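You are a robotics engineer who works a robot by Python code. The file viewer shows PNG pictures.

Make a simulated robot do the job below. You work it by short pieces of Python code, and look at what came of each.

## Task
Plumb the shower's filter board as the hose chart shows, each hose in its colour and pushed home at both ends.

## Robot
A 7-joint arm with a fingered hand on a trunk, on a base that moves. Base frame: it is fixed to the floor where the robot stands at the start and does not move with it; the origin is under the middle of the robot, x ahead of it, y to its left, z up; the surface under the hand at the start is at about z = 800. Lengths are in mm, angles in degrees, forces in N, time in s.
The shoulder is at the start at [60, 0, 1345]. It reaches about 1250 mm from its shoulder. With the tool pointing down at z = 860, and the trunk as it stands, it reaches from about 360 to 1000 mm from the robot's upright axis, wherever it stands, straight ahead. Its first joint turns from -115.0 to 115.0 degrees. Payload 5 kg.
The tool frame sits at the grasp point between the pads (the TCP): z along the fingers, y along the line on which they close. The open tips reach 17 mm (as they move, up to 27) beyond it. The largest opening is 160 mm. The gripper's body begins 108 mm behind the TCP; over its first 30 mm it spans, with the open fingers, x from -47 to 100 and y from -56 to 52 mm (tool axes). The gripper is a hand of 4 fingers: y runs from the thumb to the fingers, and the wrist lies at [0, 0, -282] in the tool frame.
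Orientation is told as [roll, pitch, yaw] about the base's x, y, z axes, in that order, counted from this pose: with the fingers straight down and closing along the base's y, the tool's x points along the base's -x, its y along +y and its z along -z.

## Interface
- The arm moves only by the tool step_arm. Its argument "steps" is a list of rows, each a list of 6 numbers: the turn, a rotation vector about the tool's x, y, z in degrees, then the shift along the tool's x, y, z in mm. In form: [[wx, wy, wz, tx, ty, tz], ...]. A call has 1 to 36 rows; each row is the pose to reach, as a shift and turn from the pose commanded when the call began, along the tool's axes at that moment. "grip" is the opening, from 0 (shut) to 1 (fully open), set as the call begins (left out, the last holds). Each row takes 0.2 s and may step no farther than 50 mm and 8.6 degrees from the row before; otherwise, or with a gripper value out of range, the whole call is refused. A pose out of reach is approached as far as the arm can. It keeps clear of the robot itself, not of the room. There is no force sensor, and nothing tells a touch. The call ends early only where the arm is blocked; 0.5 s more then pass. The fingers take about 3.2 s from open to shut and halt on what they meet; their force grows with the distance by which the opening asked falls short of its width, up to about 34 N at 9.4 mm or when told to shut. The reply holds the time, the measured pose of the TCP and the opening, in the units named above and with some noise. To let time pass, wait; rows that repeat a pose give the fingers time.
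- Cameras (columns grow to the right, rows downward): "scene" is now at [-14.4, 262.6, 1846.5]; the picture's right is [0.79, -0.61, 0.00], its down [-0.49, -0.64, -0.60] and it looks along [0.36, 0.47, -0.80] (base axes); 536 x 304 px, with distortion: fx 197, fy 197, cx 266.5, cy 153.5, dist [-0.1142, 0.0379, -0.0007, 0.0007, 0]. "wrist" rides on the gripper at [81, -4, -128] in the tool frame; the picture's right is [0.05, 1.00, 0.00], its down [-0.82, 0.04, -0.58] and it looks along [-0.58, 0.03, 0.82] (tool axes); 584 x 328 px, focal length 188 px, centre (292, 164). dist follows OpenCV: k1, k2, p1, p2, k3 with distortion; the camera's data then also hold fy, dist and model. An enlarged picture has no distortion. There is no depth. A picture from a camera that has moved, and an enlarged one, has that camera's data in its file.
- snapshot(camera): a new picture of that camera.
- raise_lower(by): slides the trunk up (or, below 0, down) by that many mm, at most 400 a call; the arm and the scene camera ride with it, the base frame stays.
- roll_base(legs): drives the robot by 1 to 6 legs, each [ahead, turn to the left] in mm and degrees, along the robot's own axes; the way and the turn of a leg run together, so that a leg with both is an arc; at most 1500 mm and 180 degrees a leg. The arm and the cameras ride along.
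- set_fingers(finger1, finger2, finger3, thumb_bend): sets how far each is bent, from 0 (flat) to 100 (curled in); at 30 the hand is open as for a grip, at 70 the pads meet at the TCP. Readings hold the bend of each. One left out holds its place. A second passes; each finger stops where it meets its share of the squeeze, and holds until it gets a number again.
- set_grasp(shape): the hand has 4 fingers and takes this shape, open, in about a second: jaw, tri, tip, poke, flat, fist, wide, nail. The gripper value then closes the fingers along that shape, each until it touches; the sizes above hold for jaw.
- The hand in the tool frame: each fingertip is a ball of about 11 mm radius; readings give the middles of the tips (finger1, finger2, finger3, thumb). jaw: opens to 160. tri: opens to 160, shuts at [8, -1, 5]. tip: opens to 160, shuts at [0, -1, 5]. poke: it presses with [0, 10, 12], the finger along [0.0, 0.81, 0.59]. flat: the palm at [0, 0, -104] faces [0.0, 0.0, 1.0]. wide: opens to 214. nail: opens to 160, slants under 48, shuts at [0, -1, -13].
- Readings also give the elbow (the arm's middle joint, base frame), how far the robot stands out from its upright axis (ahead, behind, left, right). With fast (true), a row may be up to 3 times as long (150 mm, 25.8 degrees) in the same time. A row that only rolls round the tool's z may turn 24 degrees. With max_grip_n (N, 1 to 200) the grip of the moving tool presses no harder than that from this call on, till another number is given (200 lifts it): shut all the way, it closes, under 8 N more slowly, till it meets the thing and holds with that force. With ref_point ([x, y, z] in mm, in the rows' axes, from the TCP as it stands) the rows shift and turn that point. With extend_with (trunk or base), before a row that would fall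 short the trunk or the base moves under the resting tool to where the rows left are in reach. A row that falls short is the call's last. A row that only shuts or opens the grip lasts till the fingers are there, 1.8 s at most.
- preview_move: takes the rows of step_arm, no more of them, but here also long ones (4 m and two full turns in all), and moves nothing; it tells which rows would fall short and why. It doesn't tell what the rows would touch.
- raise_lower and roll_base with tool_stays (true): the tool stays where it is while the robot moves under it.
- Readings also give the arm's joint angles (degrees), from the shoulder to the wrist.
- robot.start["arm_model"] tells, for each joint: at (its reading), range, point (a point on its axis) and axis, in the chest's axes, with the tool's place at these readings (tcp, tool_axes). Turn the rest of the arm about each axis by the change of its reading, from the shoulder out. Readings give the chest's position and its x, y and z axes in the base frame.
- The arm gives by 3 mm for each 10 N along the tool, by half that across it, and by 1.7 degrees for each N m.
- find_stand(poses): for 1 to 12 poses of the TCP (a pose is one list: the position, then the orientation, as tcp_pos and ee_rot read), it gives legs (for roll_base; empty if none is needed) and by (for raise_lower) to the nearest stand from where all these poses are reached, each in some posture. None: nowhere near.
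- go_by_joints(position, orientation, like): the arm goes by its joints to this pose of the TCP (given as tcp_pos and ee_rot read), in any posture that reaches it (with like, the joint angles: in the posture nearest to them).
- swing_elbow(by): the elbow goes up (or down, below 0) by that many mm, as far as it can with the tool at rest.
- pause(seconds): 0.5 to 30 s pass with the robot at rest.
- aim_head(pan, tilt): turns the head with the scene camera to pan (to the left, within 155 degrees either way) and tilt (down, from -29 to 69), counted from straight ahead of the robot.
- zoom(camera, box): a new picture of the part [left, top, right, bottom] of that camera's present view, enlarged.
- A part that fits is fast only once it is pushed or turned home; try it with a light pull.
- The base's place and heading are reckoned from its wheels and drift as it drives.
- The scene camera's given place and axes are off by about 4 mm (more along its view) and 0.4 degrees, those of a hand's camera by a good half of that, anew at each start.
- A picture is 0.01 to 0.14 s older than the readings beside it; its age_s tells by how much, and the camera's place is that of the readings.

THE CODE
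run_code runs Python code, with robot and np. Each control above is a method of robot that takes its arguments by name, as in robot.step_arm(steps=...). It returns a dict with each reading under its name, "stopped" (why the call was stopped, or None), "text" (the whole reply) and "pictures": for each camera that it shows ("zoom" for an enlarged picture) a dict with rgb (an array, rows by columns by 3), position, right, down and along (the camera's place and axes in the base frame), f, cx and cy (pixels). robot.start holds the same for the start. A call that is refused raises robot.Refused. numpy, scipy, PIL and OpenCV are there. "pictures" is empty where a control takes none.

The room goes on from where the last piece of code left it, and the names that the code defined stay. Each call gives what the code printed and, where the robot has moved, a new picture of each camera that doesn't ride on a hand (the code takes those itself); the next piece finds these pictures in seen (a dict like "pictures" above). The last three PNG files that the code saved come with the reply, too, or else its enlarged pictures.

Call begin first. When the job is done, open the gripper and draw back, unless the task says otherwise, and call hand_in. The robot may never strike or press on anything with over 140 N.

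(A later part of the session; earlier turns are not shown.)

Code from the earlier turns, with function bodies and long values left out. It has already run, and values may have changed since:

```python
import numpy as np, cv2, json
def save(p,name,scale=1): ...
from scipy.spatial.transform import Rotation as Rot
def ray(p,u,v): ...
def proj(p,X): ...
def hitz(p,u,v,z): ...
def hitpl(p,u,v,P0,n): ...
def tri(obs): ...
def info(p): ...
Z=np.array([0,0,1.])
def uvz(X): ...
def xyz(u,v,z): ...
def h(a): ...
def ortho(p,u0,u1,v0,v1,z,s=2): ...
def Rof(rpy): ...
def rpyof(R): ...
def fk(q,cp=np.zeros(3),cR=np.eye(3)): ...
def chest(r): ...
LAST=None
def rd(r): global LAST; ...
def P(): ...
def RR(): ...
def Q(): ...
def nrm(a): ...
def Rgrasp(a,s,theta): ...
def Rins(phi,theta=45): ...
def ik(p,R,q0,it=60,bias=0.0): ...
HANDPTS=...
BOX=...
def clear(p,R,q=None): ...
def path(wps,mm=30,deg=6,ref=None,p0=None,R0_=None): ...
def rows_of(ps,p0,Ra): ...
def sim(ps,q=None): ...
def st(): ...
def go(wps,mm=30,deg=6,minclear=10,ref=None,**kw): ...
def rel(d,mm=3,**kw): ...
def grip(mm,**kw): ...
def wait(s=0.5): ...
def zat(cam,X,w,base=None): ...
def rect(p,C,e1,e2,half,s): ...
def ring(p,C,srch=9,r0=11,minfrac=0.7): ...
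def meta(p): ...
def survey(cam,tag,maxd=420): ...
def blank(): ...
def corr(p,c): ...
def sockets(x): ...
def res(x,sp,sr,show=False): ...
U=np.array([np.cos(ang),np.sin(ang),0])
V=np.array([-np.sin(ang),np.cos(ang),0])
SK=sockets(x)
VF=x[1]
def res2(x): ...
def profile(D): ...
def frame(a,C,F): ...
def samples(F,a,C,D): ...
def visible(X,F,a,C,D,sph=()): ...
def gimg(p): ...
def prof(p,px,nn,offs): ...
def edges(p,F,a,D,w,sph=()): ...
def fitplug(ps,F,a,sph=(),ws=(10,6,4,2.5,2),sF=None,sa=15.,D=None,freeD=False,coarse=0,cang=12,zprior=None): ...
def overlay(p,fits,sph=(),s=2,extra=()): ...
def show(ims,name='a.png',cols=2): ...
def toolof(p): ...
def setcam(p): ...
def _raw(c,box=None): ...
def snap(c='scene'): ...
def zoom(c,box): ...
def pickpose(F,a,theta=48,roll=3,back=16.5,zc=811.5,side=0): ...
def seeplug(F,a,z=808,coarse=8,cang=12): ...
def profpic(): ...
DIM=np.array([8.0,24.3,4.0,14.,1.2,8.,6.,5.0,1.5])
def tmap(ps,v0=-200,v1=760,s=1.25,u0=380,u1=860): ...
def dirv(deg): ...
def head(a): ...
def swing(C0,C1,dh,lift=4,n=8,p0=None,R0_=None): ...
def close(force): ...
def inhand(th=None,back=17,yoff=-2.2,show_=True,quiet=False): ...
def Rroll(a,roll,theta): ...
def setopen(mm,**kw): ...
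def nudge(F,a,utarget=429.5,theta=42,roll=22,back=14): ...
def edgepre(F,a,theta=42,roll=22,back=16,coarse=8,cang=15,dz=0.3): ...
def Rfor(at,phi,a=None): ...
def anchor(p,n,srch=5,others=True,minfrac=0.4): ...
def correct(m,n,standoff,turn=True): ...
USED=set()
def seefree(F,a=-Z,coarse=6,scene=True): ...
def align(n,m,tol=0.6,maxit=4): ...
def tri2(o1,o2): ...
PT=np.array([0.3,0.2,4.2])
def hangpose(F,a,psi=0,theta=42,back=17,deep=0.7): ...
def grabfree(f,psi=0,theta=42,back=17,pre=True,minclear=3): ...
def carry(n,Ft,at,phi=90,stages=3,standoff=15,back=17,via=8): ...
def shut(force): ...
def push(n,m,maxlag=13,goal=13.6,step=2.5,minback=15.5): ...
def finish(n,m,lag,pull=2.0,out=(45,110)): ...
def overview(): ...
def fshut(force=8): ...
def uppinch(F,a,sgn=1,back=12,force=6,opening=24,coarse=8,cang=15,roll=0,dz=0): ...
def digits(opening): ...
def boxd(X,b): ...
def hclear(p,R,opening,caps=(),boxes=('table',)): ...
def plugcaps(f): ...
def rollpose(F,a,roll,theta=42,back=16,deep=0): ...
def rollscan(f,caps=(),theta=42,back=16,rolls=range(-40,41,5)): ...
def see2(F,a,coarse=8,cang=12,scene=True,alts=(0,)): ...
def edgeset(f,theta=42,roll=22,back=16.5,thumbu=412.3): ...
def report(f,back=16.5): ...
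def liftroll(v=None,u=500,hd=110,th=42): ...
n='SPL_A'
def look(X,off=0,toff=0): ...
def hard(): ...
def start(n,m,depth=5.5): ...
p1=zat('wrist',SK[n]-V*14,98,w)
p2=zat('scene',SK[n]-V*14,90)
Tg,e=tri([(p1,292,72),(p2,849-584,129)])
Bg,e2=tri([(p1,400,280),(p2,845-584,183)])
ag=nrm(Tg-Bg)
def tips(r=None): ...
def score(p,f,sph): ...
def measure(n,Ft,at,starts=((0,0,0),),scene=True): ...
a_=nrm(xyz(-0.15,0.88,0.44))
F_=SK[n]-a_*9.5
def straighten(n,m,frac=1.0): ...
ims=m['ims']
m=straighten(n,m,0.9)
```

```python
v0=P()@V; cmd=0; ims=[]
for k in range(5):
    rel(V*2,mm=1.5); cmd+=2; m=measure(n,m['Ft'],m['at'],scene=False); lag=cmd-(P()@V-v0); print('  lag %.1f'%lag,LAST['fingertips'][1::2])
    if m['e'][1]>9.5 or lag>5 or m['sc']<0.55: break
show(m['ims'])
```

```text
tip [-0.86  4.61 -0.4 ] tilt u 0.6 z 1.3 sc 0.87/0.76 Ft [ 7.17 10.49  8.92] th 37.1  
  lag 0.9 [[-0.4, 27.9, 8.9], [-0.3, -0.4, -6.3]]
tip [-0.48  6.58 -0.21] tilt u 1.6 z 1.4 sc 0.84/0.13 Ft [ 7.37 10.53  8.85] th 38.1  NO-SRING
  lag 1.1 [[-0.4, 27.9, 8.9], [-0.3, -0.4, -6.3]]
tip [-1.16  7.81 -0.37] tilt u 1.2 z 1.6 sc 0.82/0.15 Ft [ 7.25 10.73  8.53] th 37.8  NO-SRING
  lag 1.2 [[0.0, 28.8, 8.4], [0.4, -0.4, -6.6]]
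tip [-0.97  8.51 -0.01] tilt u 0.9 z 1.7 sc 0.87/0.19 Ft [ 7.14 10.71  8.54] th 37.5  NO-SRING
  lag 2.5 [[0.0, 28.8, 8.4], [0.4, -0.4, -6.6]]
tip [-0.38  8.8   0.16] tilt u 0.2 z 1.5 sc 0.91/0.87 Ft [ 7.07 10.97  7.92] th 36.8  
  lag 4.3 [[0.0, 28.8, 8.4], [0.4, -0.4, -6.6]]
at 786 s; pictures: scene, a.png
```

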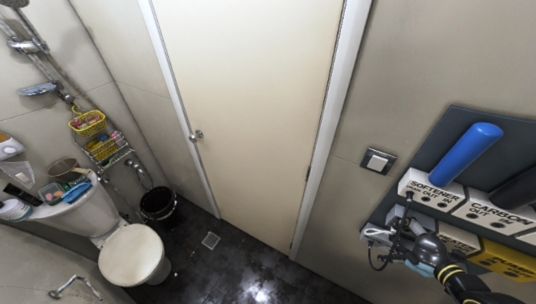

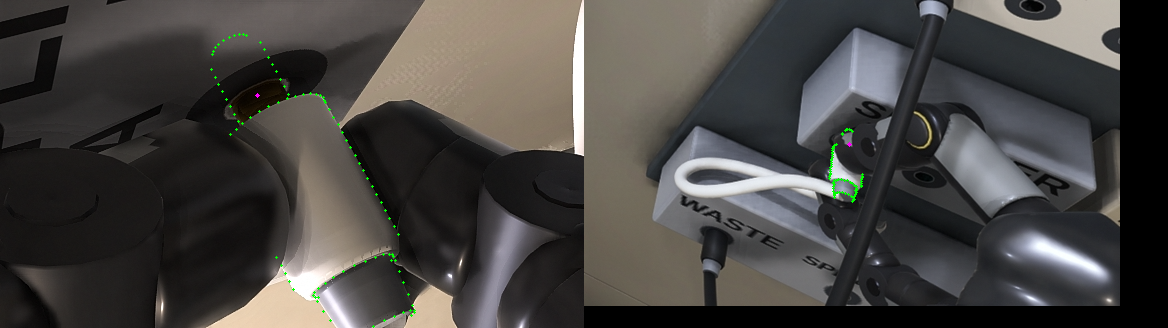

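```python
rel(-V*4,mm=1.5); print(LAST['bend'])
rd(robot.set_fingers(finger2=52,thumb_bend=float(LAST['bend'][3]))); print(LAST['fingertips'][1::2])
m=measure(n,m['Ft'],m['at'],scene=False); ims=[m['ims'][0]]; Fw=SK[n]-V*(14-m['e'][1])
rel(Z*4,mm=2); rel(-V*10+U*25,mm=4); print(LAST['fingertips'][1::2])
ims.append(zat('wrist',Fw-V*10,98)); ims.append(zat('scene',Fw,90)); show(ims)
```

```text
[1.0, 60.0, 2.0, 73.0]
[[-0.1, 45.0, 8.9], [0.1, -7.2, 0.6]]
tip [ 7.96 -2.28 -0.66] tilt u -3.3 z -1.9 sc 0.25/0.26 Ft [ 8.61 11.82  0.19] th 32.3  NO-SRING
[[-0.1, 45.0, 8.9], [-0.4, -12.7, 0.1]]
at 793 s; pictures: scene, a.png
```

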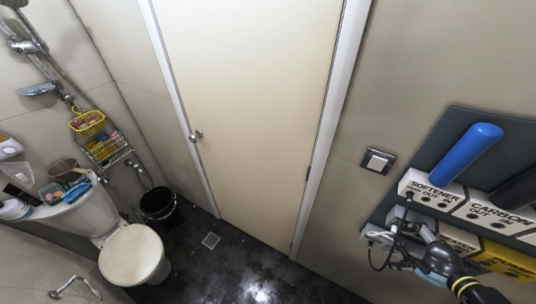

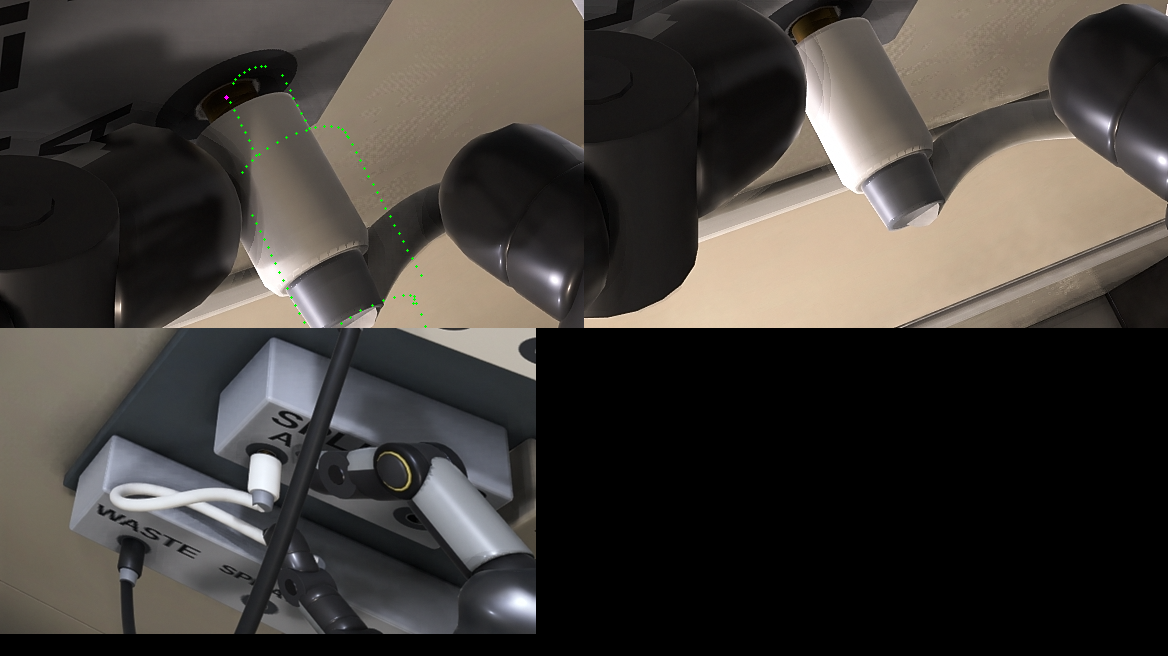

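```python
def push(n,m,maxlag=13,goal=13.5,step=2.5,minback=14.5):
    v0=P()@V; cmd=0; lag=0
    for k in range(12):
        if m['sc']<0.5 or abs(uvz(m['f']['a'])[2])>0.17: print('CHECK fit/tilt'); break
        aa=uvz(m['f']['a']); lat=np.clip(0.5*25*np.array([aa[0]+0.03,aa[2]]),-0.8,0.8)
        rel(V*step+U*lat[0]+Z*lat[1],mm=1.5); cmd+=step; m=measure(n,m['Ft'],m['at']); lag=cmd-(P()@V-v0)
        nail=VF-(P()+RR()@PT)@V; print('   cmd %.1f lag %.1f pinch-face %.1f'%(cmd,lag,nail))
        if m['e'][1]>=goal or lag>maxlag or (nail<minback and lag>5): break
    return m,lag
def hard():
    grip(0,max_grip_n=200); rd(robot.set_fingers(finger1=0,finger3=0)); T=np.array(LAST['fingertips']); print('hard gap %.1f'%(T[1,1]-T[3,1]),T.tolist())
def regrasp(n,depth,phi=78,theta=40,back=19):
    Rg=Rins(phi,theta); F=SK[n]-V*(14-depth); c=F-V*back
    go([(c-Rg@PT,Rg)],mm=4,deg=3,minclear=-30,ref=PT)
    m=measure(n,RR().T@(F-P()),RR().T@V); d=m['Ft']-back*m['at']-PT; print('pinch off',d)
    if np.linalg.norm(d)>1 and np.linalg.norm(d)<5 and m['sc']>0.6: rel(RR()@d,mm=1.5); m=measure(n,m['Ft']-d,m['at'])
    return m
rel(-V*25+U*10,mm=6); setopen(26,max_grip_n=200)
Rg=Rins(78,40); go([(SK[n]-V*(5.2+19+3)+U*30-Rg@PT,Rg)],mm=6,deg=3,minclear=-5,ref=PT)
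m=regrasp(n,8.8); ims=m['ims']
hard(); m=measure(n,m['Ft'],m['at'])
m,lag=push(n,m); show(ims+m['ims'])
```

```text
tip [-0.86  9.17  0.03] tilt u -1.6 z 2.1 sc 0.83/0.64 Ft [13.72  0.37 19.08] th 38.6  
pinch off [1.57 0.88 0.04]
tip [-0.17  9.05  0.18] tilt u -0.5 z 2.1 sc 0.85/0.80 Ft [12.   -0.1  20.14] th 39.6  
hard gap 32.1 [[29.6, 124.8, -16.1], [0.0, 15.0, 6.4], [-30.6, 126.6, -17.3], [-0.1, -17.1, 3.3]]
tip [-0.07  9.01  0.08] tilt u -0.9 z 2.3 sc 0.83/0.57 Ft [11.83 -0.02 19.42] th 39.5  
tip [-0.05  8.92  0.07] tilt u -1.3 z 2.1 sc 0.80/0.63 Ft [11.65  0.23 19.12] th 39.1  
   cmd 2.5 lag 2.3 pinch-face 24.1
tip [-0.74  9.25  0.03] tilt u -2.2 z 2.0 sc 0.81/0.62 Ft [11.58  0.35 18.38] th 38.2  
   cmd 5.0 lag 3.6 pinch-face 22.9
tip [-0.72  9.33 -0.11] tilt u -2.9 z 1.3 sc 0.82/0.62 Ft [11.58  0.4  17.78] th 37.5  
   cmd 7.5 lag 5.5 pinch-face 22.3
tip [-0.49 12.24  0.04] tilt u -2.2 z 1.2 sc 0.92/0.74 Ft [11.4   0.54 18.19] th 38.1  
   cmd 10.0 lag 5.5 pinch-face 19.8
tip [-0.97 14.08 -0.04] tilt u -2.2 z 0.7 sc 0.80/0.38 Ft [11.26  0.74 18.09] th 38.2  
   cmd 12.5 lag 5.3 pinch-face 17.2
at 815 s; pictures: scene, a.png
```

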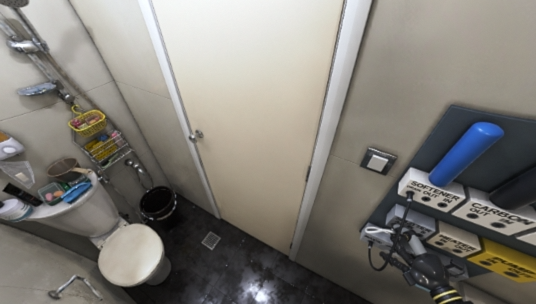

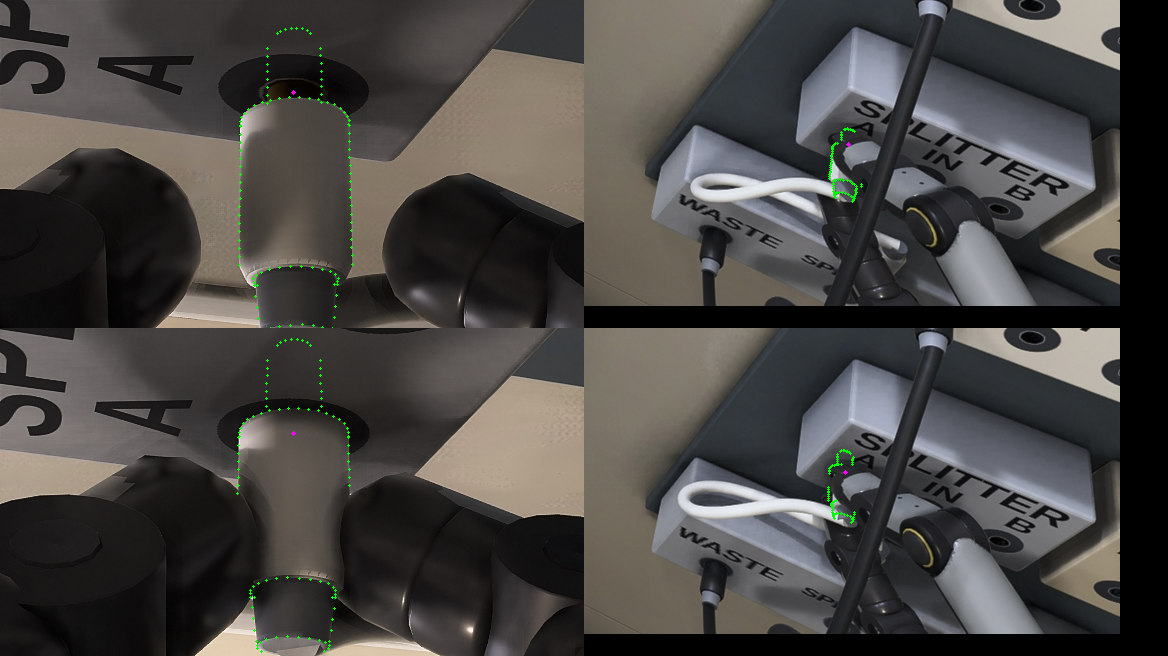

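```python
m=finish(n,m,lag); go([(xyz(250,610,1010),Rins(90,40))],mm=15); wait(2)
look(xyz(150,690,1000),10)
w=snap('wrist'); pS=zat('scene',xyz(70,690,990),100); pW=zat('wrist',xyz(80,700,980),200,w); show([m['ims'][0],pS,pW])
```

```text
tip [-0.75 13.91 -0.02] tilt u -2.3 z 0.7 sc 0.74/0.45 Ft [11.62  0.74 18.6 ] th 37.7  
tip [-0.47 15.41  0.21] tilt u -1.5 z 0.4 sc 0.70/0.60 Ft [11.2   1.58 18.61] th 38.3  
DEPTH pulled 13.9 released 15.4
at 829 s; pictures: scene, a.png
```

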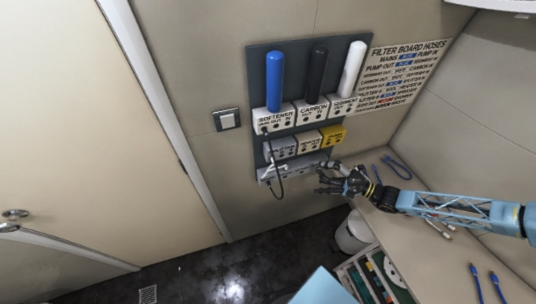

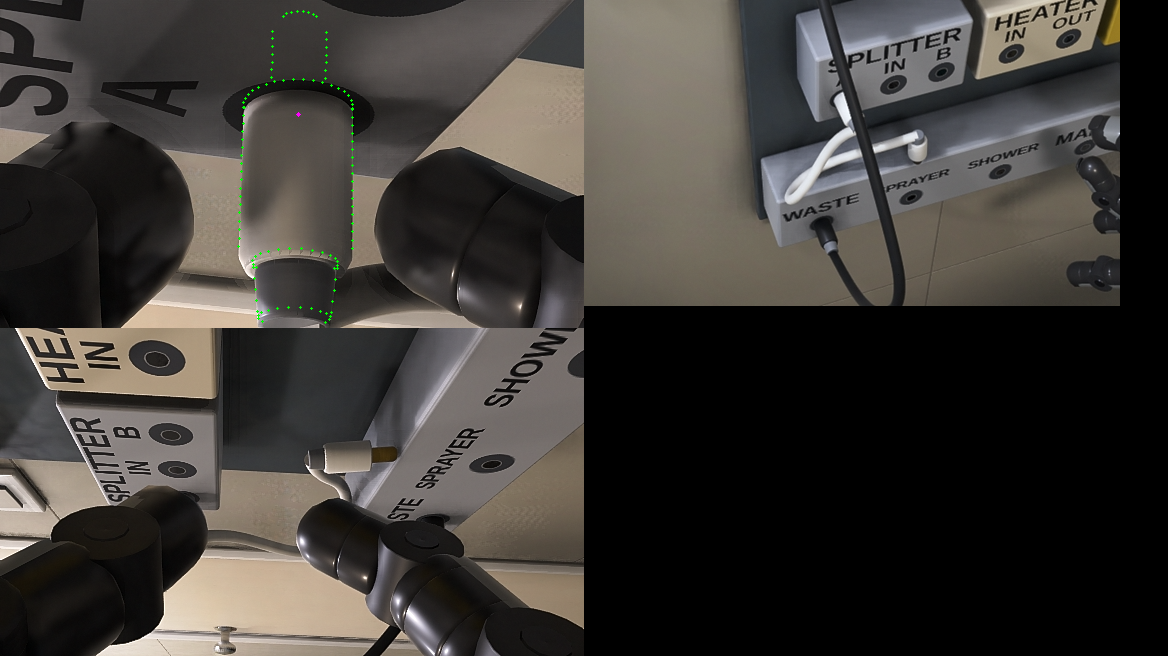

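```python
Fg,ag=tri2([(pW,370,456-328),(pS,918-584,155)],[(pW,325,458-328),(pS,918-584,141)])
f,ims=seefree(Fg,-Z,coarse=6); show(ims)
print('rail top',uvz(hitpl(pS,779-584,203,V*VF,V)),uvz(hitpl(pS,779-584,246,V*VF,V)),'row2',uvz(hitpl(pS,816-584,121,V*VF,V)),uvz(hitpl(pS,811-584,55,V*VF,V)))
BB=('row1','row2','row3','board','cart')
for th in [42,50,60,70,80]:
    o=[]
    for psi in [30,45,60,75,90,105]:
        pg,Rg,s_=hangpose(f['F'],f['a'],psi,th,16); c=hclear(pg,Rg,24,boxes=BB); o.append('%d:%.0f(%d)'%(psi,c[0],c[1]))
    print(th,o)
```

```text
tri [134.79 698.56 945.44] [0. 0.] [ 0.1   0.06 -0.99] 23.48272063960958
free [134.06 699.32 945.61] [ 0.09  0.08 -0.99] 108 110 in tool [-32.63  45.81 137.06]
rail top [ 10.25 698.87 931.4 ] [  8.16 698.87 862.76] row2 [  43.24  698.87 1030.71] [  39.63  698.87 1109.62]
42 ['30:-25(5)', '45:-12(4)', '60:-7(4)', '75:9(4)', '90:9(16)', '105:-7(15)']
50 ['30:-21(5)', '45:-6(4)', '60:1(4)', '75:17(4)', '90:13(16)', '105:-3(15)']
60 ['30:-11(5)', '45:3(4)', '60:10(4)', '75:20(11)', '90:19(18)', '105:-2(18)']
70 ['30:2(4)', '45:12(11)', '60:15(11)', '75:21(11)', '90:15(18)', '105:-7(18)']
80 ['30:3(4)', '45:12(11)', '60:16(11)', '75:21(11)', '90:10(18)', '105:-11(18)']
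at 829 s; pictures: a.png
```

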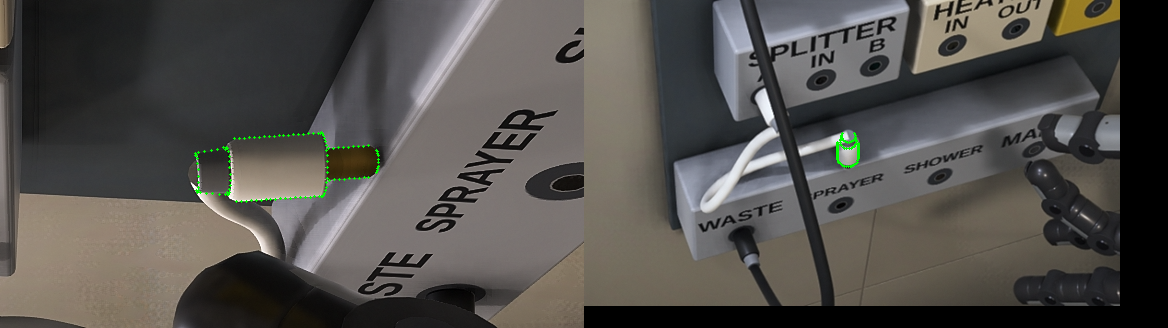

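```python
BOX.update(row1=(0,405,699,900,1200,1280),row2=(41,405,699,900,1030,1110),row3=(9,350,699,900,862,931))
def clear(p,R,q=None):
    S=digits(20); S=np.vstack([S,HANDPTS[[8,10,11]]]); S=np.c_[p+S[:,:3]@R.T,S[:,3]]
    if q is not None:
        pts=fk(q,*chest(LAST))[2]
        S=np.vstack([S]+[np.r_[pts[3]+(pts[5]-pts[3])*f,85-35*f] for f in (0,.25,.5,.75)])
    X=uvz(S[:,:3]); best=(1e9,None,None)
    for n_,b in BOX.items():
        d=boxd(X,b)-S[:,3]
        if d.min()<best[0]: best=(round(float(d.min()),1),n_,int(d.argmin()))
    return best
def seefree(F,a=-Z,coarse=6,scene=True):
    w=snap('wrist'); sph=tips(); pw=zat('wrist',F-8*a,98,w); ps=[pw]+([zat('scene',F-8*a,90)] if scene else [])
    f=fitplug(ps,F,a,sph,coarse=coarse,cang=6,sF=5); f['sc']=[round(score(p,f,sph),2) for p in ps]
    print('free',uvz(f['F']),uvz(f['a']),f['sc'],f['n'])
    return f,[overlay(p,[f],sph,s=1) for p in ps]
def score(p,f,sph):
    v,px,nn,g,o,K=edges(p,f['F'],f['a'],DIM,3,sph); C=np.array(p['position']); X=samples(f['F'],f['a'],C,DIM)[0]; Xu=uvz(X)
    for b in('row1','row2','row3'): v&=boxd(Xu,BOX[b])>0.5
    k=g.argmax(1); ok=(np.abs(o[k])<1.6)&(g.max(1)>0.15)
    return float((ok&v).sum()/max(v.sum(),1))
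def grabfree(f,psi=0,theta=42,back=17,pre=True,minclear=3,scene=True,deep=0.3):
    pg,Rg,s_=hangpose(f['F'],f['a'],psi,theta,back,deep)
    if pre: go([(pg+s_*90,Rg),(pg+s_*25,Rg)],mm=15,deg=5,minclear=minclear); f,ims=seefree(f['F'],f['a'],scene=scene)
    for k in range(4):
        if f['sc'][0]<0.6: show(ims); raise Exception('bad fit')
        pg,Rg,s_=hangpose(f['F'],f['a'],psi,theta,back,deep); go([(pg,Rg)],mm=4,deg=2,minclear=-3); wait(0.5)
        f,ims=seefree(f['F'],f['a'],coarse=5,scene=scene)
        d=RR().T@(hangpose(f['F'],f['a'],psi,theta,back,deep)[0]-P()); print('   left',d)
        if np.hypot(d[0],d[2])<1.1 and abs(d[1])<2.5 and f['sc'][0]>=0.6: break
    return f,ims
setopen(26,max_grip_n=8)
pg,Rg,s_=hangpose(f['F'],f['a'],63,50,17)
wps=[(pg+U*110-V*70,Rg),(pg+U*20-V*35,Rg)]; print(sim(path(wps)))
go(wps,mm=15,deg=5,minclear=3); st()
f,ims=seefree(f['F'],f['a']); show(ims+[snap('wrist'),zat('scene',P(),150)])
```

```text
(array([ -5.25,  40.73,  43.97, 132.61, 143.21,  22.7 ,  65.27]), np.float64(8.086989296719327e-05), (26.2, 'row3', 13))
uvz [154.57 660.25 965.5 ] q [ -3.5  41.9  46.1 132.6 145.9  21.7  61.8] elbow [ 357.02  215.87 1513.4 ] open 26.4 stop None t 835.2
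free [133.66 698.48 946.49] [ 0.1   0.08 -0.99] [0.92, 0.71] 141
at 836 s; pictures: scene, a.png
```

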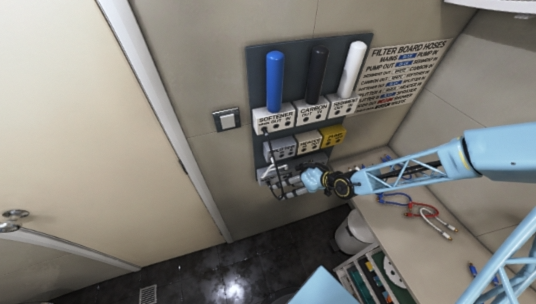

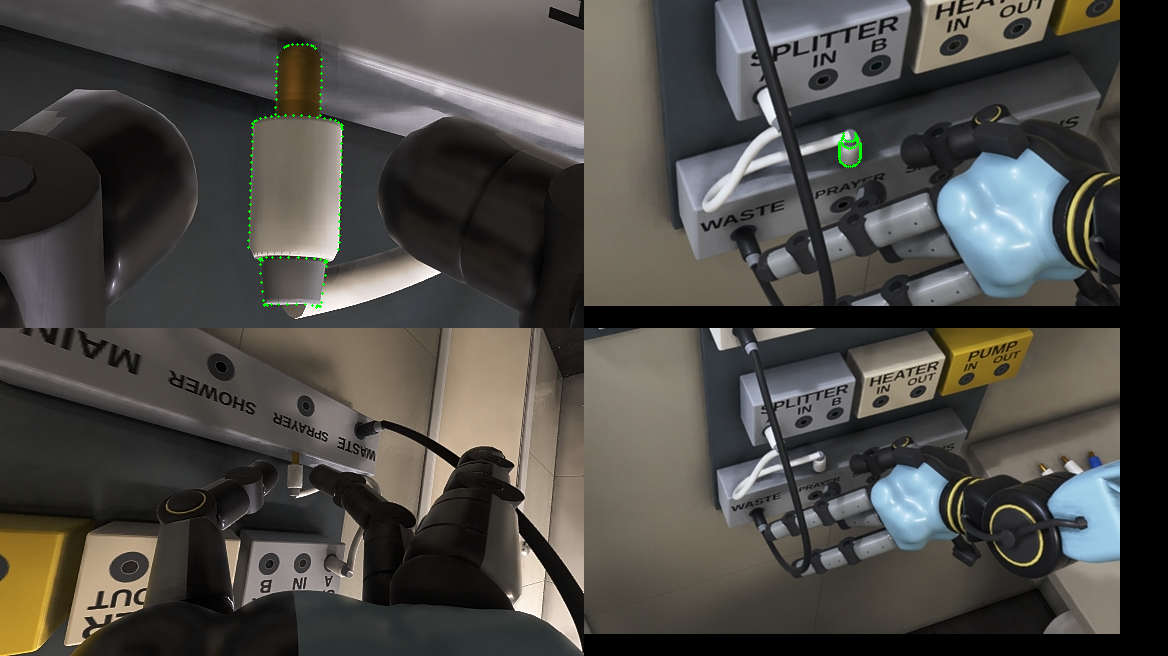

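```python
f,ims=grabfree(f,63,50,17,pre=False)
fshut(10); Ft,at,im1=inhand([50],back=17,yoff=0); show(ims+[im1])
```

```text
free [133.69 698.78 947.36] [ 0.1   0.08 -0.99] [0.77, 0.68] 107
   left [-0.76  0.67 -0.73]
gap 35.9 [[30.4, 123.0, -14.3], [-0.2, 20.1, 5.9], [-30.1, 123.9, -16.2], [0.5, -15.8, 4.6]]
inhand F [11.96  2.45 16.78] theta 52.7 yaw -3.6 back 16.7 off [-1.62  3.29  2.46] 62 57 t 842.4
at 842 s; pictures: scene, a.png
```

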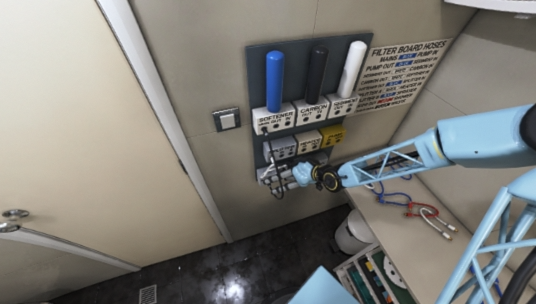

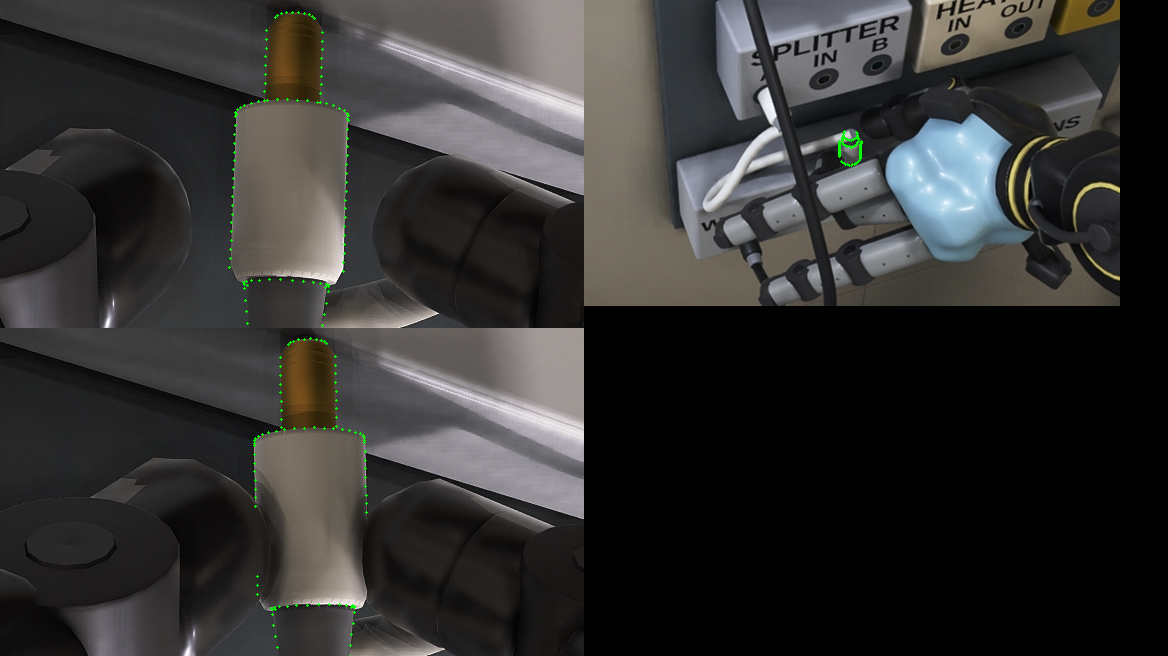

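```python
n='HEAT_IN'
go([(P()+Z*6-V*15,None),(P()+Z*25-V*75+U*60,None)],mm=10,minclear=-3); look(SK[n],5)
Ft,at,ims=carry(n,Ft,at,phi=68,stages=2,via=15); st()
m=measure(n,Ft,at); show([ims[-1]]+m['ims']+[zat('scene',P(),150)])
```

```text
inhand F [12.24  2.9  16.88] theta 54.3 yaw -2.7 back 16.9 off [-1.8   3.51  2.79] 56 50 t 850.3
inhand F [12.44  2.82 16.6 ] theta 54.9 yaw -2.8 back 16.9 off [-1.68  3.45  2.69] 65 63 t 856.2
uvz [ 209.04  650.73 1056.7 ] q [  8.8  48.6  47.2 114.9  57.   45.9  30.4] elbow [ 427.18  157.2  1476.4 ] open 127.4 stop None t 857.0
tip [ -0.31 -15.87  -0.37] tilt u -1.0 z -0.7 sc 0.90/0.75 Ft [12.82  2.75 15.53] th 53.6
at 858 s; pictures: scene, a.png
```

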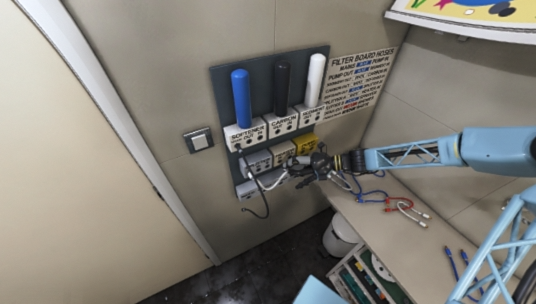

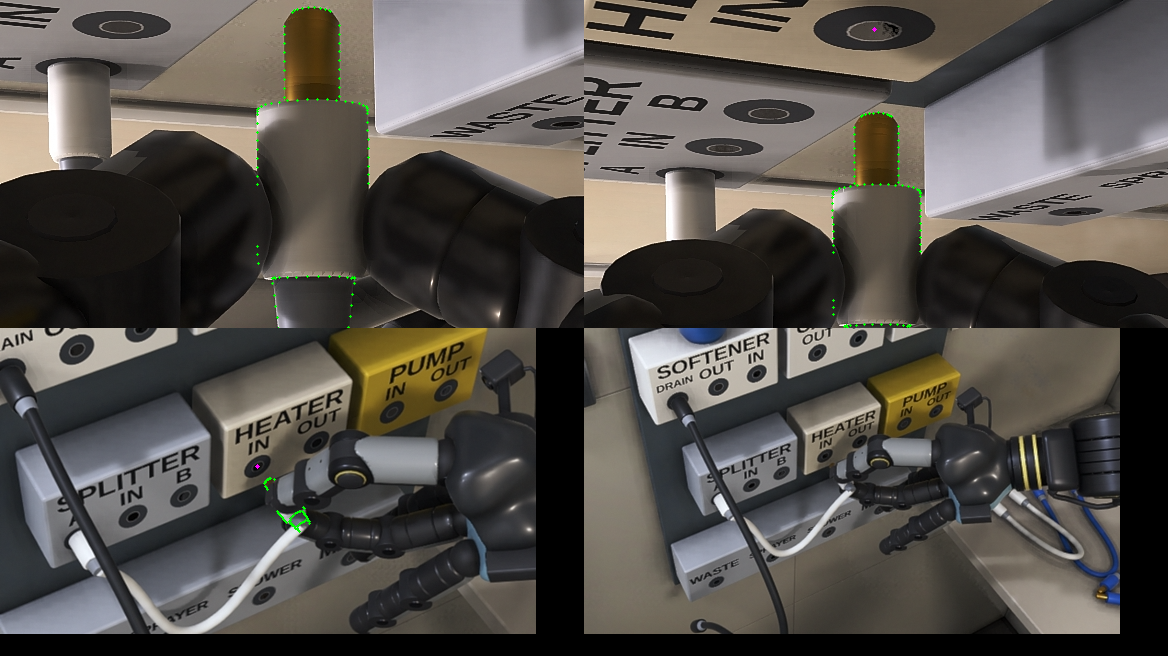

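```python
USED.discard('WASTE')
def align(n,m,tol=0.55,maxit=5):
    for k in range(maxit):
        if m['sc']<0.55: show(m['ims']); raise Exception('bad fit')
        if k==0 or np.degrees(np.arccos(m['f']['a']@V))>4.5: correct(m,n,3.5)
        else: rel(-0.8*(m['e'][0]*U+m['e'][2]*Z)-V*(m['e'][1]+3.5),mm=1.5)
        m=measure(n,m['Ft'],m['at'])
        if max(abs(m['e'][0]),abs(m['e'][2]))<tol: break
    return m
def start(n,m,depth=5.5):
    m=align(n,m); ims=m['ims']
    rel(V*(-m['e'][1]+depth)-0.7*(m['e'][0]*U+m['e'][2]*Z),mm=1.5); m2=measure(n,m['Ft'],m['at'])
    if m2['e'][1]<2.5 or m2['sc']<0.55: show(ims+m2['ims']); raise Exception('not started')
    return m2,ims
m,ims=start(n,m)
m,lag=push(n,m,maxlag=3.5,goal=8,step=2); print(clear(P(),RR())); show(m['ims'])
```

```text
tip [ 0.12 -3.26 -0.04] tilt u -0.0 z 0.1 sc 0.84/0.58 Ft [12.76  2.74 15.53] th 53.8  
tip [-1.17  3.73 -0.68] tilt u -3.7 z -0.7 sc 0.80/0.70 Ft [11.58  2.6  16.33] th 50.1  
tip [-1.21  5.9  -0.49] tilt u -1.7 z 0.1 sc 0.87/0.66 Ft [11.74  2.72 16.1 ] th 52.2  
   cmd 2.0 lag 0.7 pinch-face 24.7
tip [-1.28  7.63 -0.53] tilt u -1.9 z -0.1 sc 0.82/0.64 Ft [11.75  2.84 15.57] th 51.8  
   cmd 4.0 lag 0.3 pinch-face 22.3
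tip [-0.77  8.1  -0.4 ] tilt u -0.2 z 0.0 sc 0.79/0.69 Ft [10.72  3.06 15.41] th 53.5  
   cmd 6.0 lag 0.2 pinch-face 20.2
(5.3, 'row2', 13)
at 865 s; pictures: scene, a.png
```

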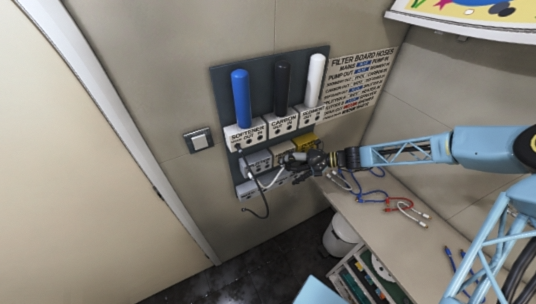

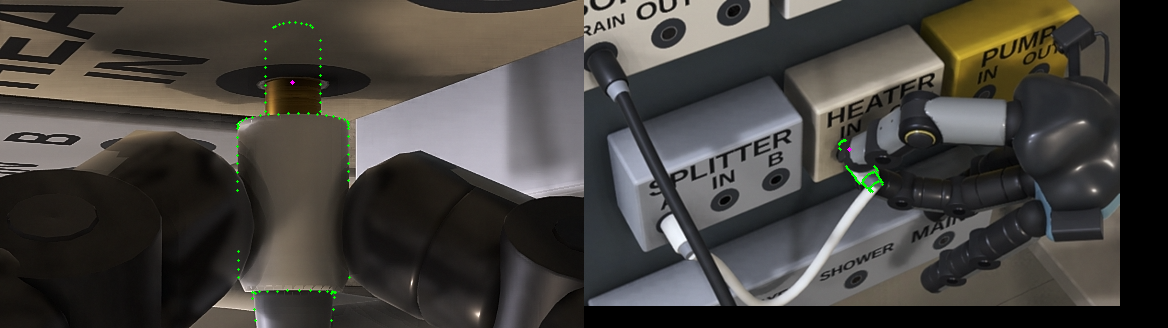

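```python
def home(n,m,phi=70):
    setopen(24,max_grip_n=200); m=regrasp(n,m['e'][1],phi); ims=m['ims']
    if m['sc']<0.55 or m['e'][1]<4: show(ims); raise Exception('check')
    hard(); m=measure(n,m['Ft'],m['at'])
    m,lag=push(n,m); return m,lag
m,lag=home(n,m,68); ims=m['ims']
if m['e'][1]>13.3: m=finish(n,m,lag); ims=[m['ims'][0],zat('scene',xyz(100,650,1050),200)]
show(ims)
```

```text
tip [-0.57  8.26 -0.13] tilt u 0.7 z 1.0 sc 0.89/0.67 Ft [12.6  -0.6  20.32] th 40.9  
pinch off [-0.13 -0.44  1.76]
tip [-0.43  8.19 -0.05] tilt u 0.9 z 1.1 sc 0.91/0.62 Ft [12.57  0.54 18.39] th 41.2  
hard gap 30.4 [[30.1, 125.2, -16.1], [-0.2, 14.2, 6.3], [-30.3, 125.8, -16.3], [0.1, -16.2, 2.9]]
tip [-0.76  8.51 -0.26] tilt u 1.1 z 2.0 sc 0.90/0.63 Ft [12.35  0.55 17.83] th 41.7  
tip [-0.93  8.66 -0.33] tilt u 0.6 z 1.1 sc 0.87/0.57 Ft [11.92  0.78 18.04] th 41.0  
   cmd 2.5 lag 2.1 pinch-face 23.3
tip [0.18 8.52 0.25] tilt u 0.3 z 0.9 sc 0.89/0.59 Ft [11.53  0.83 18.38] th 40.6  
   cmd 5.0 lag 4.7 pinch-face 23.4
tip [-0.57 10.25 -0.1 ] tilt u -0.5 z 0.7 sc 0.86/0.58 Ft [11.57  0.9  17.61] th 40.0  
   cmd 7.5 lag 4.9 pinch-face 21.1
tip [-0.19 13.67  0.03] tilt u -0.1 z 0.7 sc 0.91/0.72 Ft [11.63  0.93 17.74] th 40.2  
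   cmd 10.0 lag 4.0 pinch-face 17.7
tip [-0.74 13.72 -0.25] tilt u -1.4 z 0.2 sc 0.76/0.74 Ft [11.89  0.86 18.11] th 38.7  
tip [-0.16 13.47  0.02] tilt u -0.9 z -0.4 sc 0.86/0.68 Ft [10.6   1.99 19.26] th 38.8  
DEPTH pulled 13.7 released 13.5
at 885 s; pictures: scene, a.png
```

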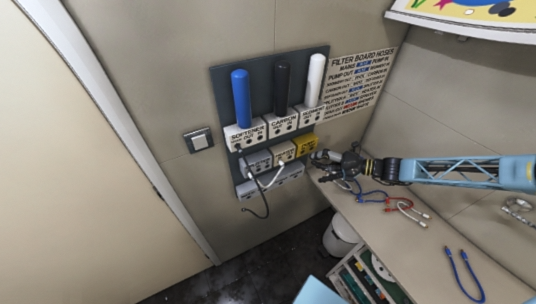

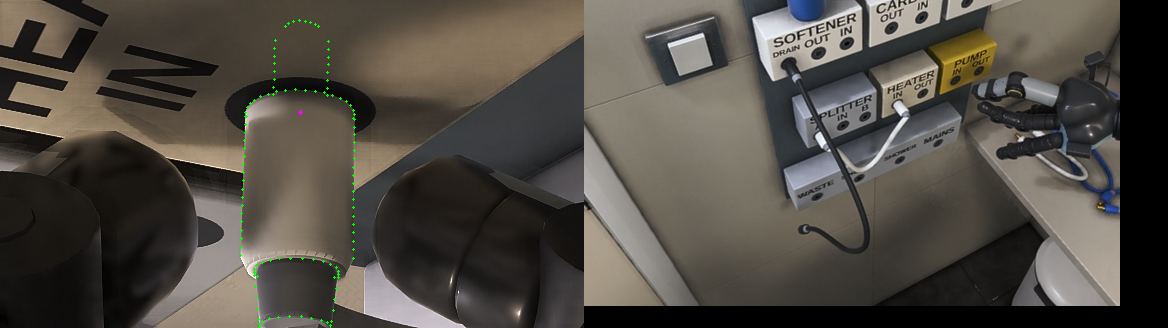

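```python
def push(n,m,maxlag=13,goal=13.3,step=2.5,minback=14.5,extra=True):
    v0=P()@V; cmd=0; lag=0; hit=False
    for k in range(12):
        if m['sc']<0.5 or abs(uvz(m['f']['a'])[2])>0.17: print('CHECK fit/tilt'); break
        aa=uvz(m['f']['a']); lat=np.clip(0.5*25*np.array([aa[0]+0.03,aa[2]]),-0.8,0.8)*(not hit)
        rel(V*step+U*lat[0]+Z*lat[1],mm=1.5); cmd+=step; m=measure(n,m['Ft'],m['at']); lag=cmd-(P()@V-v0)
        nail=VF-(P()+RR()@PT)@V; print('   cmd %.1f lag %.1f pinch-face %.1f'%(cmd,lag,nail))
        if hit: break
        if m['e'][1]>=goal:
            hit=True
            if goal<13 or not extra: break
        elif lag>maxlag or (nail<minback and lag>5): break
    return m,lag
go([(xyz(280,580,960),Rins(90,45)),(xyz(160,590,920),Rins(90,45))],mm=20); wait(1); setopen(30,max_grip_n=8)
n='WASTE'; look(SK[n]+Z*60+60*U)
f,ims=seefree(xyz(3.5,643,900.5),nrm(xyz(-0.12,0.48,-0.87)),coarse=14); show(ims+[snap('wrist')])
```

```text
free [ -1.74 640.65 900.55] [-0.17  0.51 -0.84] [0.88, 0.65] 101
at 891 s; pictures: scene, a.png
```

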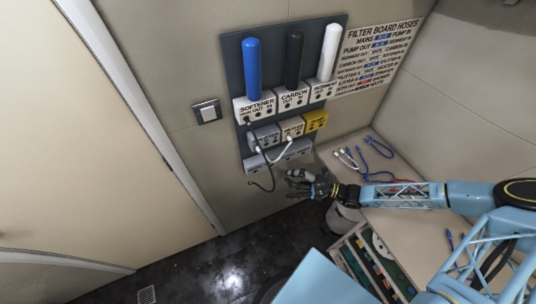

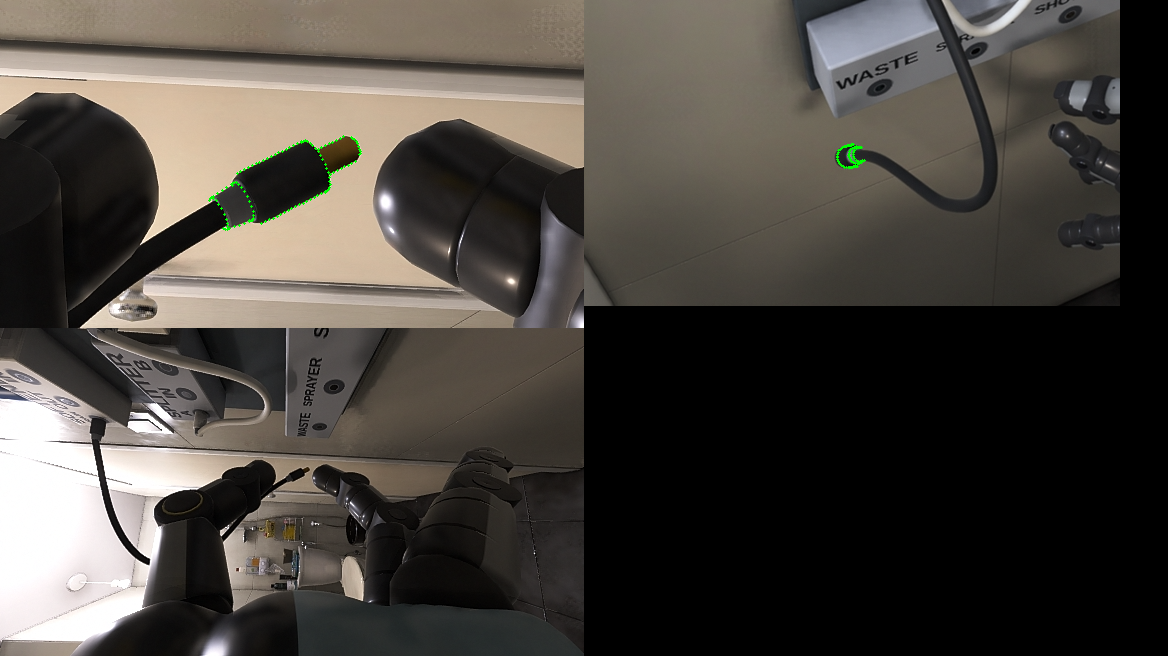

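```python
f,ims=grabfree(f,2,42,17)
shut(9); Ft,at,im1=inhand([42],back=17,yoff=0)
Ft,at,ims=carry(n,Ft,at,phi=90,stages=2)
m=measure(n,Ft,at); m,ims=start(n,m)
hard(); m=measure(n,m['Ft'],m['at'])
m,lag=push(n,m); show(m['ims'])
```

```text
free [ -4.28 642.11 899.51] [-0.15  0.52 -0.84] [0.92, 0.58] 114
free [ -3.26 642.23 900.36] [-0.15  0.52 -0.84] [0.94, 0.79] 106
   left [ 0.22 -0.09  0.15]
opening 13.8 gap 33.8 [[30.3, 112.7, -6.2], [0.2, 16.1, 6.4], [-30.6, 113.4, -6.9], [-0.6, -17.7, 3.7]]
inhand F [11.96 -0.08 17.12] theta 42.4 yaw -1.0 back 17.4 off [-0.08  0.01  0.07] 72 68 t 902.5
inhand F [12.31  0.46 16.62] theta 42.7 yaw 1.4 back 17.3 off [ 0.3  -0.16 -0.27] 70 68 t 905.0
inhand F [12.01  0.99 17.53] theta 43.6 yaw 3.8 back 17.7 off [-0.51 -0.38  0.52] 63 61 t 908.3
tip [ -0.65 -15.01  -0.11] tilt u -0.3 z -0.3 sc 0.91/0.42 Ft [12.23  1.   16.97] th 43.4  
tip [-0.74 -3.37 -0.42] tilt u -1.4 z -0.1 sc 0.89/0.38 Ft [12.16  1.   16.82] th 42.2  
tip [-0.19 -3.67 -0.41] tilt u -1.6 z -0.0 sc 0.86/0.57 Ft [12.39  0.98 16.24] th 42.0  
tip [1.99 0.02 0.35] tilt u -0.9 z -0.5 sc 0.85/0.67 Ft [12.07  0.94 15.22] th 42.8  
Traceback (most recent call last):
  File "code111", line 5, in <module>
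    m=measure(n,Ft,at); m,ims=start(n,m)
                              ~~~~~^^^^^
  File "code108", line 14, in start
    if m2['e'][1]<2.5 or m2['sc']<0.55: show(ims+m2['ims']); raise Exception('not started')
                                                             ^^^^^^^^^^^^^^^^^^^^^^^^^^^^^^
Exception: not started
at 914 s; pictures: scene, a.png
```

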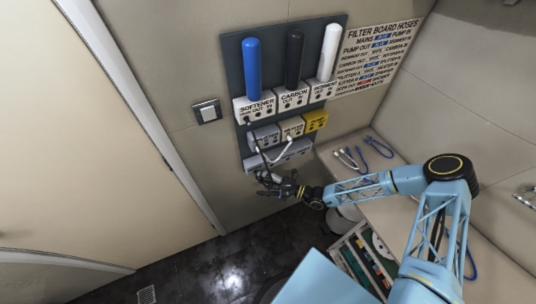

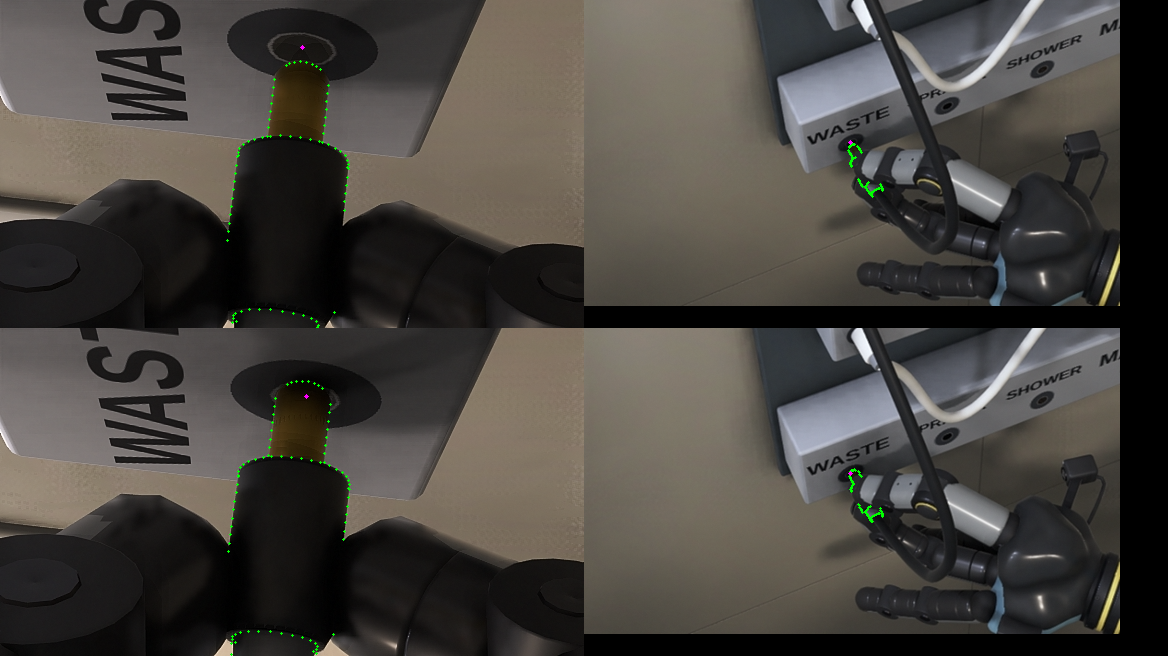

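```python
def enter(n,m,load=0,depth=4.5):
    for k in range(7):
        if m['sc']<0.5: show(m['ims']); raise Exception('bad fit')
        e=m['e']; lat=e[0]*U+e[2]*Z
        if e[1]>2.3: return m
        if load>0 and np.linalg.norm(lat)>0.9:
            rel(-V*(load+1.0+max(e[1],0)*0),mm=2); rel(-0.85*lat,mm=1.5); load=0
        elif load==0 and e[1]<0 and np.linalg.norm(lat)>0.85: rel(-0.85*lat,mm=1.5)
        else:
            d=depth-e[1] if load==0 else 2.0; v0=P()@V; rel(V*d-0.6*lat*(load==0),mm=1.5); m=measure(n,m['Ft'],m['at']); load=max(0.01,load+d-(P()@V-v0)); continue
        m=measure(n,m['Ft'],m['at'])
    if m['e'][1]>2.3: return m
    show(m['ims']); raise Exception('not started')
def start(n,m):
    if m['sc']<0.55: show(m['ims']); raise Exception('bad fit')
    correct(m,n,2.5); m=measure(n,m['Ft'],m['at']); return enter(n,m)
m=measure(n,np.array([12.07,0.94,15.22]),RR().T@V)
m=enter(n,m,load=4.5)
hard(); m=measure(n,m['Ft'],m['at'])
m,lag=push(n,m); show(m['ims'])
```

```text
tip [1.95 0.04 0.36] tilt u -1.0 z -0.4 sc 0.87/0.64 Ft [12.07  0.94 15.24] th 42.7  
tip [ 1.21 -0.95  0.04] tilt u 0.1 z -0.5 sc 0.81/0.61 Ft [12.81  1.01 15.45] th 43.7  
tip [-0.43 -1.22 -0.17] tilt u -0.1 z -0.6 sc 0.82/0.67 Ft [12.94  1.02 15.09] th 43.5  
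tip [ 1.34  3.39 -0.1 ] tilt u 1.0 z -1.7 sc 0.72/0.67 Ft [12.93  1.28 14.74] th 44.6 NO-WRING 
hard gap 32.0 [[30.8, 126.9, -15.5], [-0.3, 13.9, 4.4], [-30.9, 125.6, -16.6], [-0.3, -18.1, 3.3]]
tip [1.14 3.59 0.05] tilt u -0.4 z -0.7 sc 0.71/0.63 Ft [12.82  1.21 14.34] th 43.2  
tip [-1.48  4.82 -0.04] tilt u -4.2 z -0.4 sc 0.86/0.63 Ft [12.01  1.17 14.84] th 39.4  
   cmd 2.5 lag 0.2 pinch-face 24.2
tip [-1.54  7.45  0.07] tilt u -5.0 z 0.1 sc 0.83/0.66 Ft [11.86  1.05 14.69] th 38.7  
   cmd 5.0 lag -0.1 pinch-face 21.4
tip [-1.88  8.45  0.18] tilt u -5.2 z 0.3 sc 0.77/0.78 Ft [11.92  1.02 14.13] th 38.5  
   cmd 7.5 lag 1.7 pinch-face 20.7
tip [-1.79  9.67  0.1 ] tilt u -4.0 z 0.3 sc 0.78/0.69 Ft [11.72  1.07 14.74] th 39.7  
   cmd 10.0 lag 2.2 pinch-face 18.7
tip [-1.95 13.05  0.14] tilt u -2.9 z 0.6 sc 0.71/0.76 Ft [12.18  0.95 14.1 ] th 40.7  
   cmd 12.5 lag 2.5 pinch-face 16.6
tip [-1.34 13.89  0.14] tilt u -2.2 z 0.6 sc 0.76/0.79 Ft [12.11  0.97 14.23] th 41.5  
   cmd 15.0 lag 3.1 pinch-face 14.6
tip [-1.26 14.07  0.06] tilt u -1.6 z 0.4 sc 0.79/0.86 Ft [12.06  1.02 14.02] th 42.2  
   cmd 17.5 lag 5.3 pinch-face 14.3
at 930 s; pictures: scene, a.png
```

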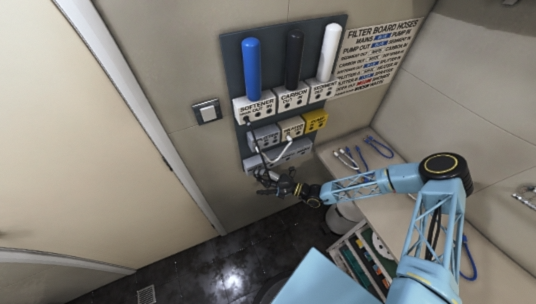

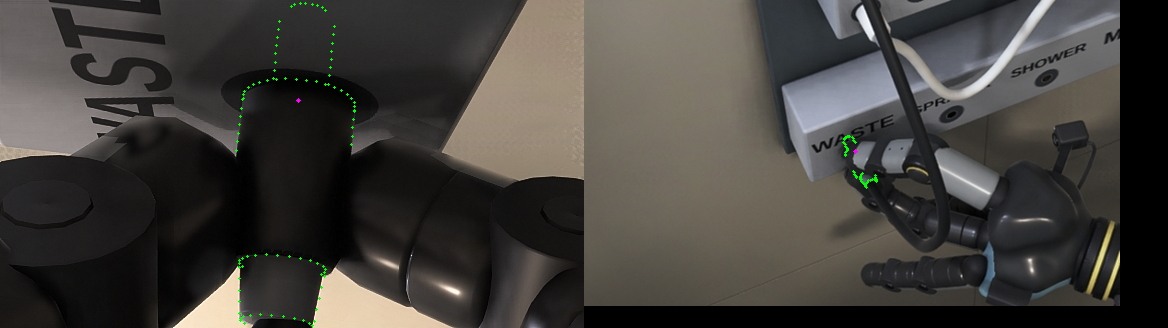

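```python
m=finish(n,m,lag+0.5); go([(xyz(260,560,1030),Rins(90,45))],mm=20); wait(1)
setopen(110); wait(1); w=snap('wrist'); pS=zat('scene',xyz(100,650,1050),150)
show([w,pS]); setopen(24)
```

```text
tip [-1.87 14.04  0.03] tilt u -2.6 z 0.2 sc 0.81/0.70 Ft [12.34  1.07 14.49] th 40.9  
tip [-2.03 15.52 -0.15] tilt u -2.8 z -0.8 sc 0.72/0.52 Ft [12.89  0.86 13.95] th 40.8  
DEPTH pulled 14.0 released 15.5
at 950 s; pictures: scene, a.png
```

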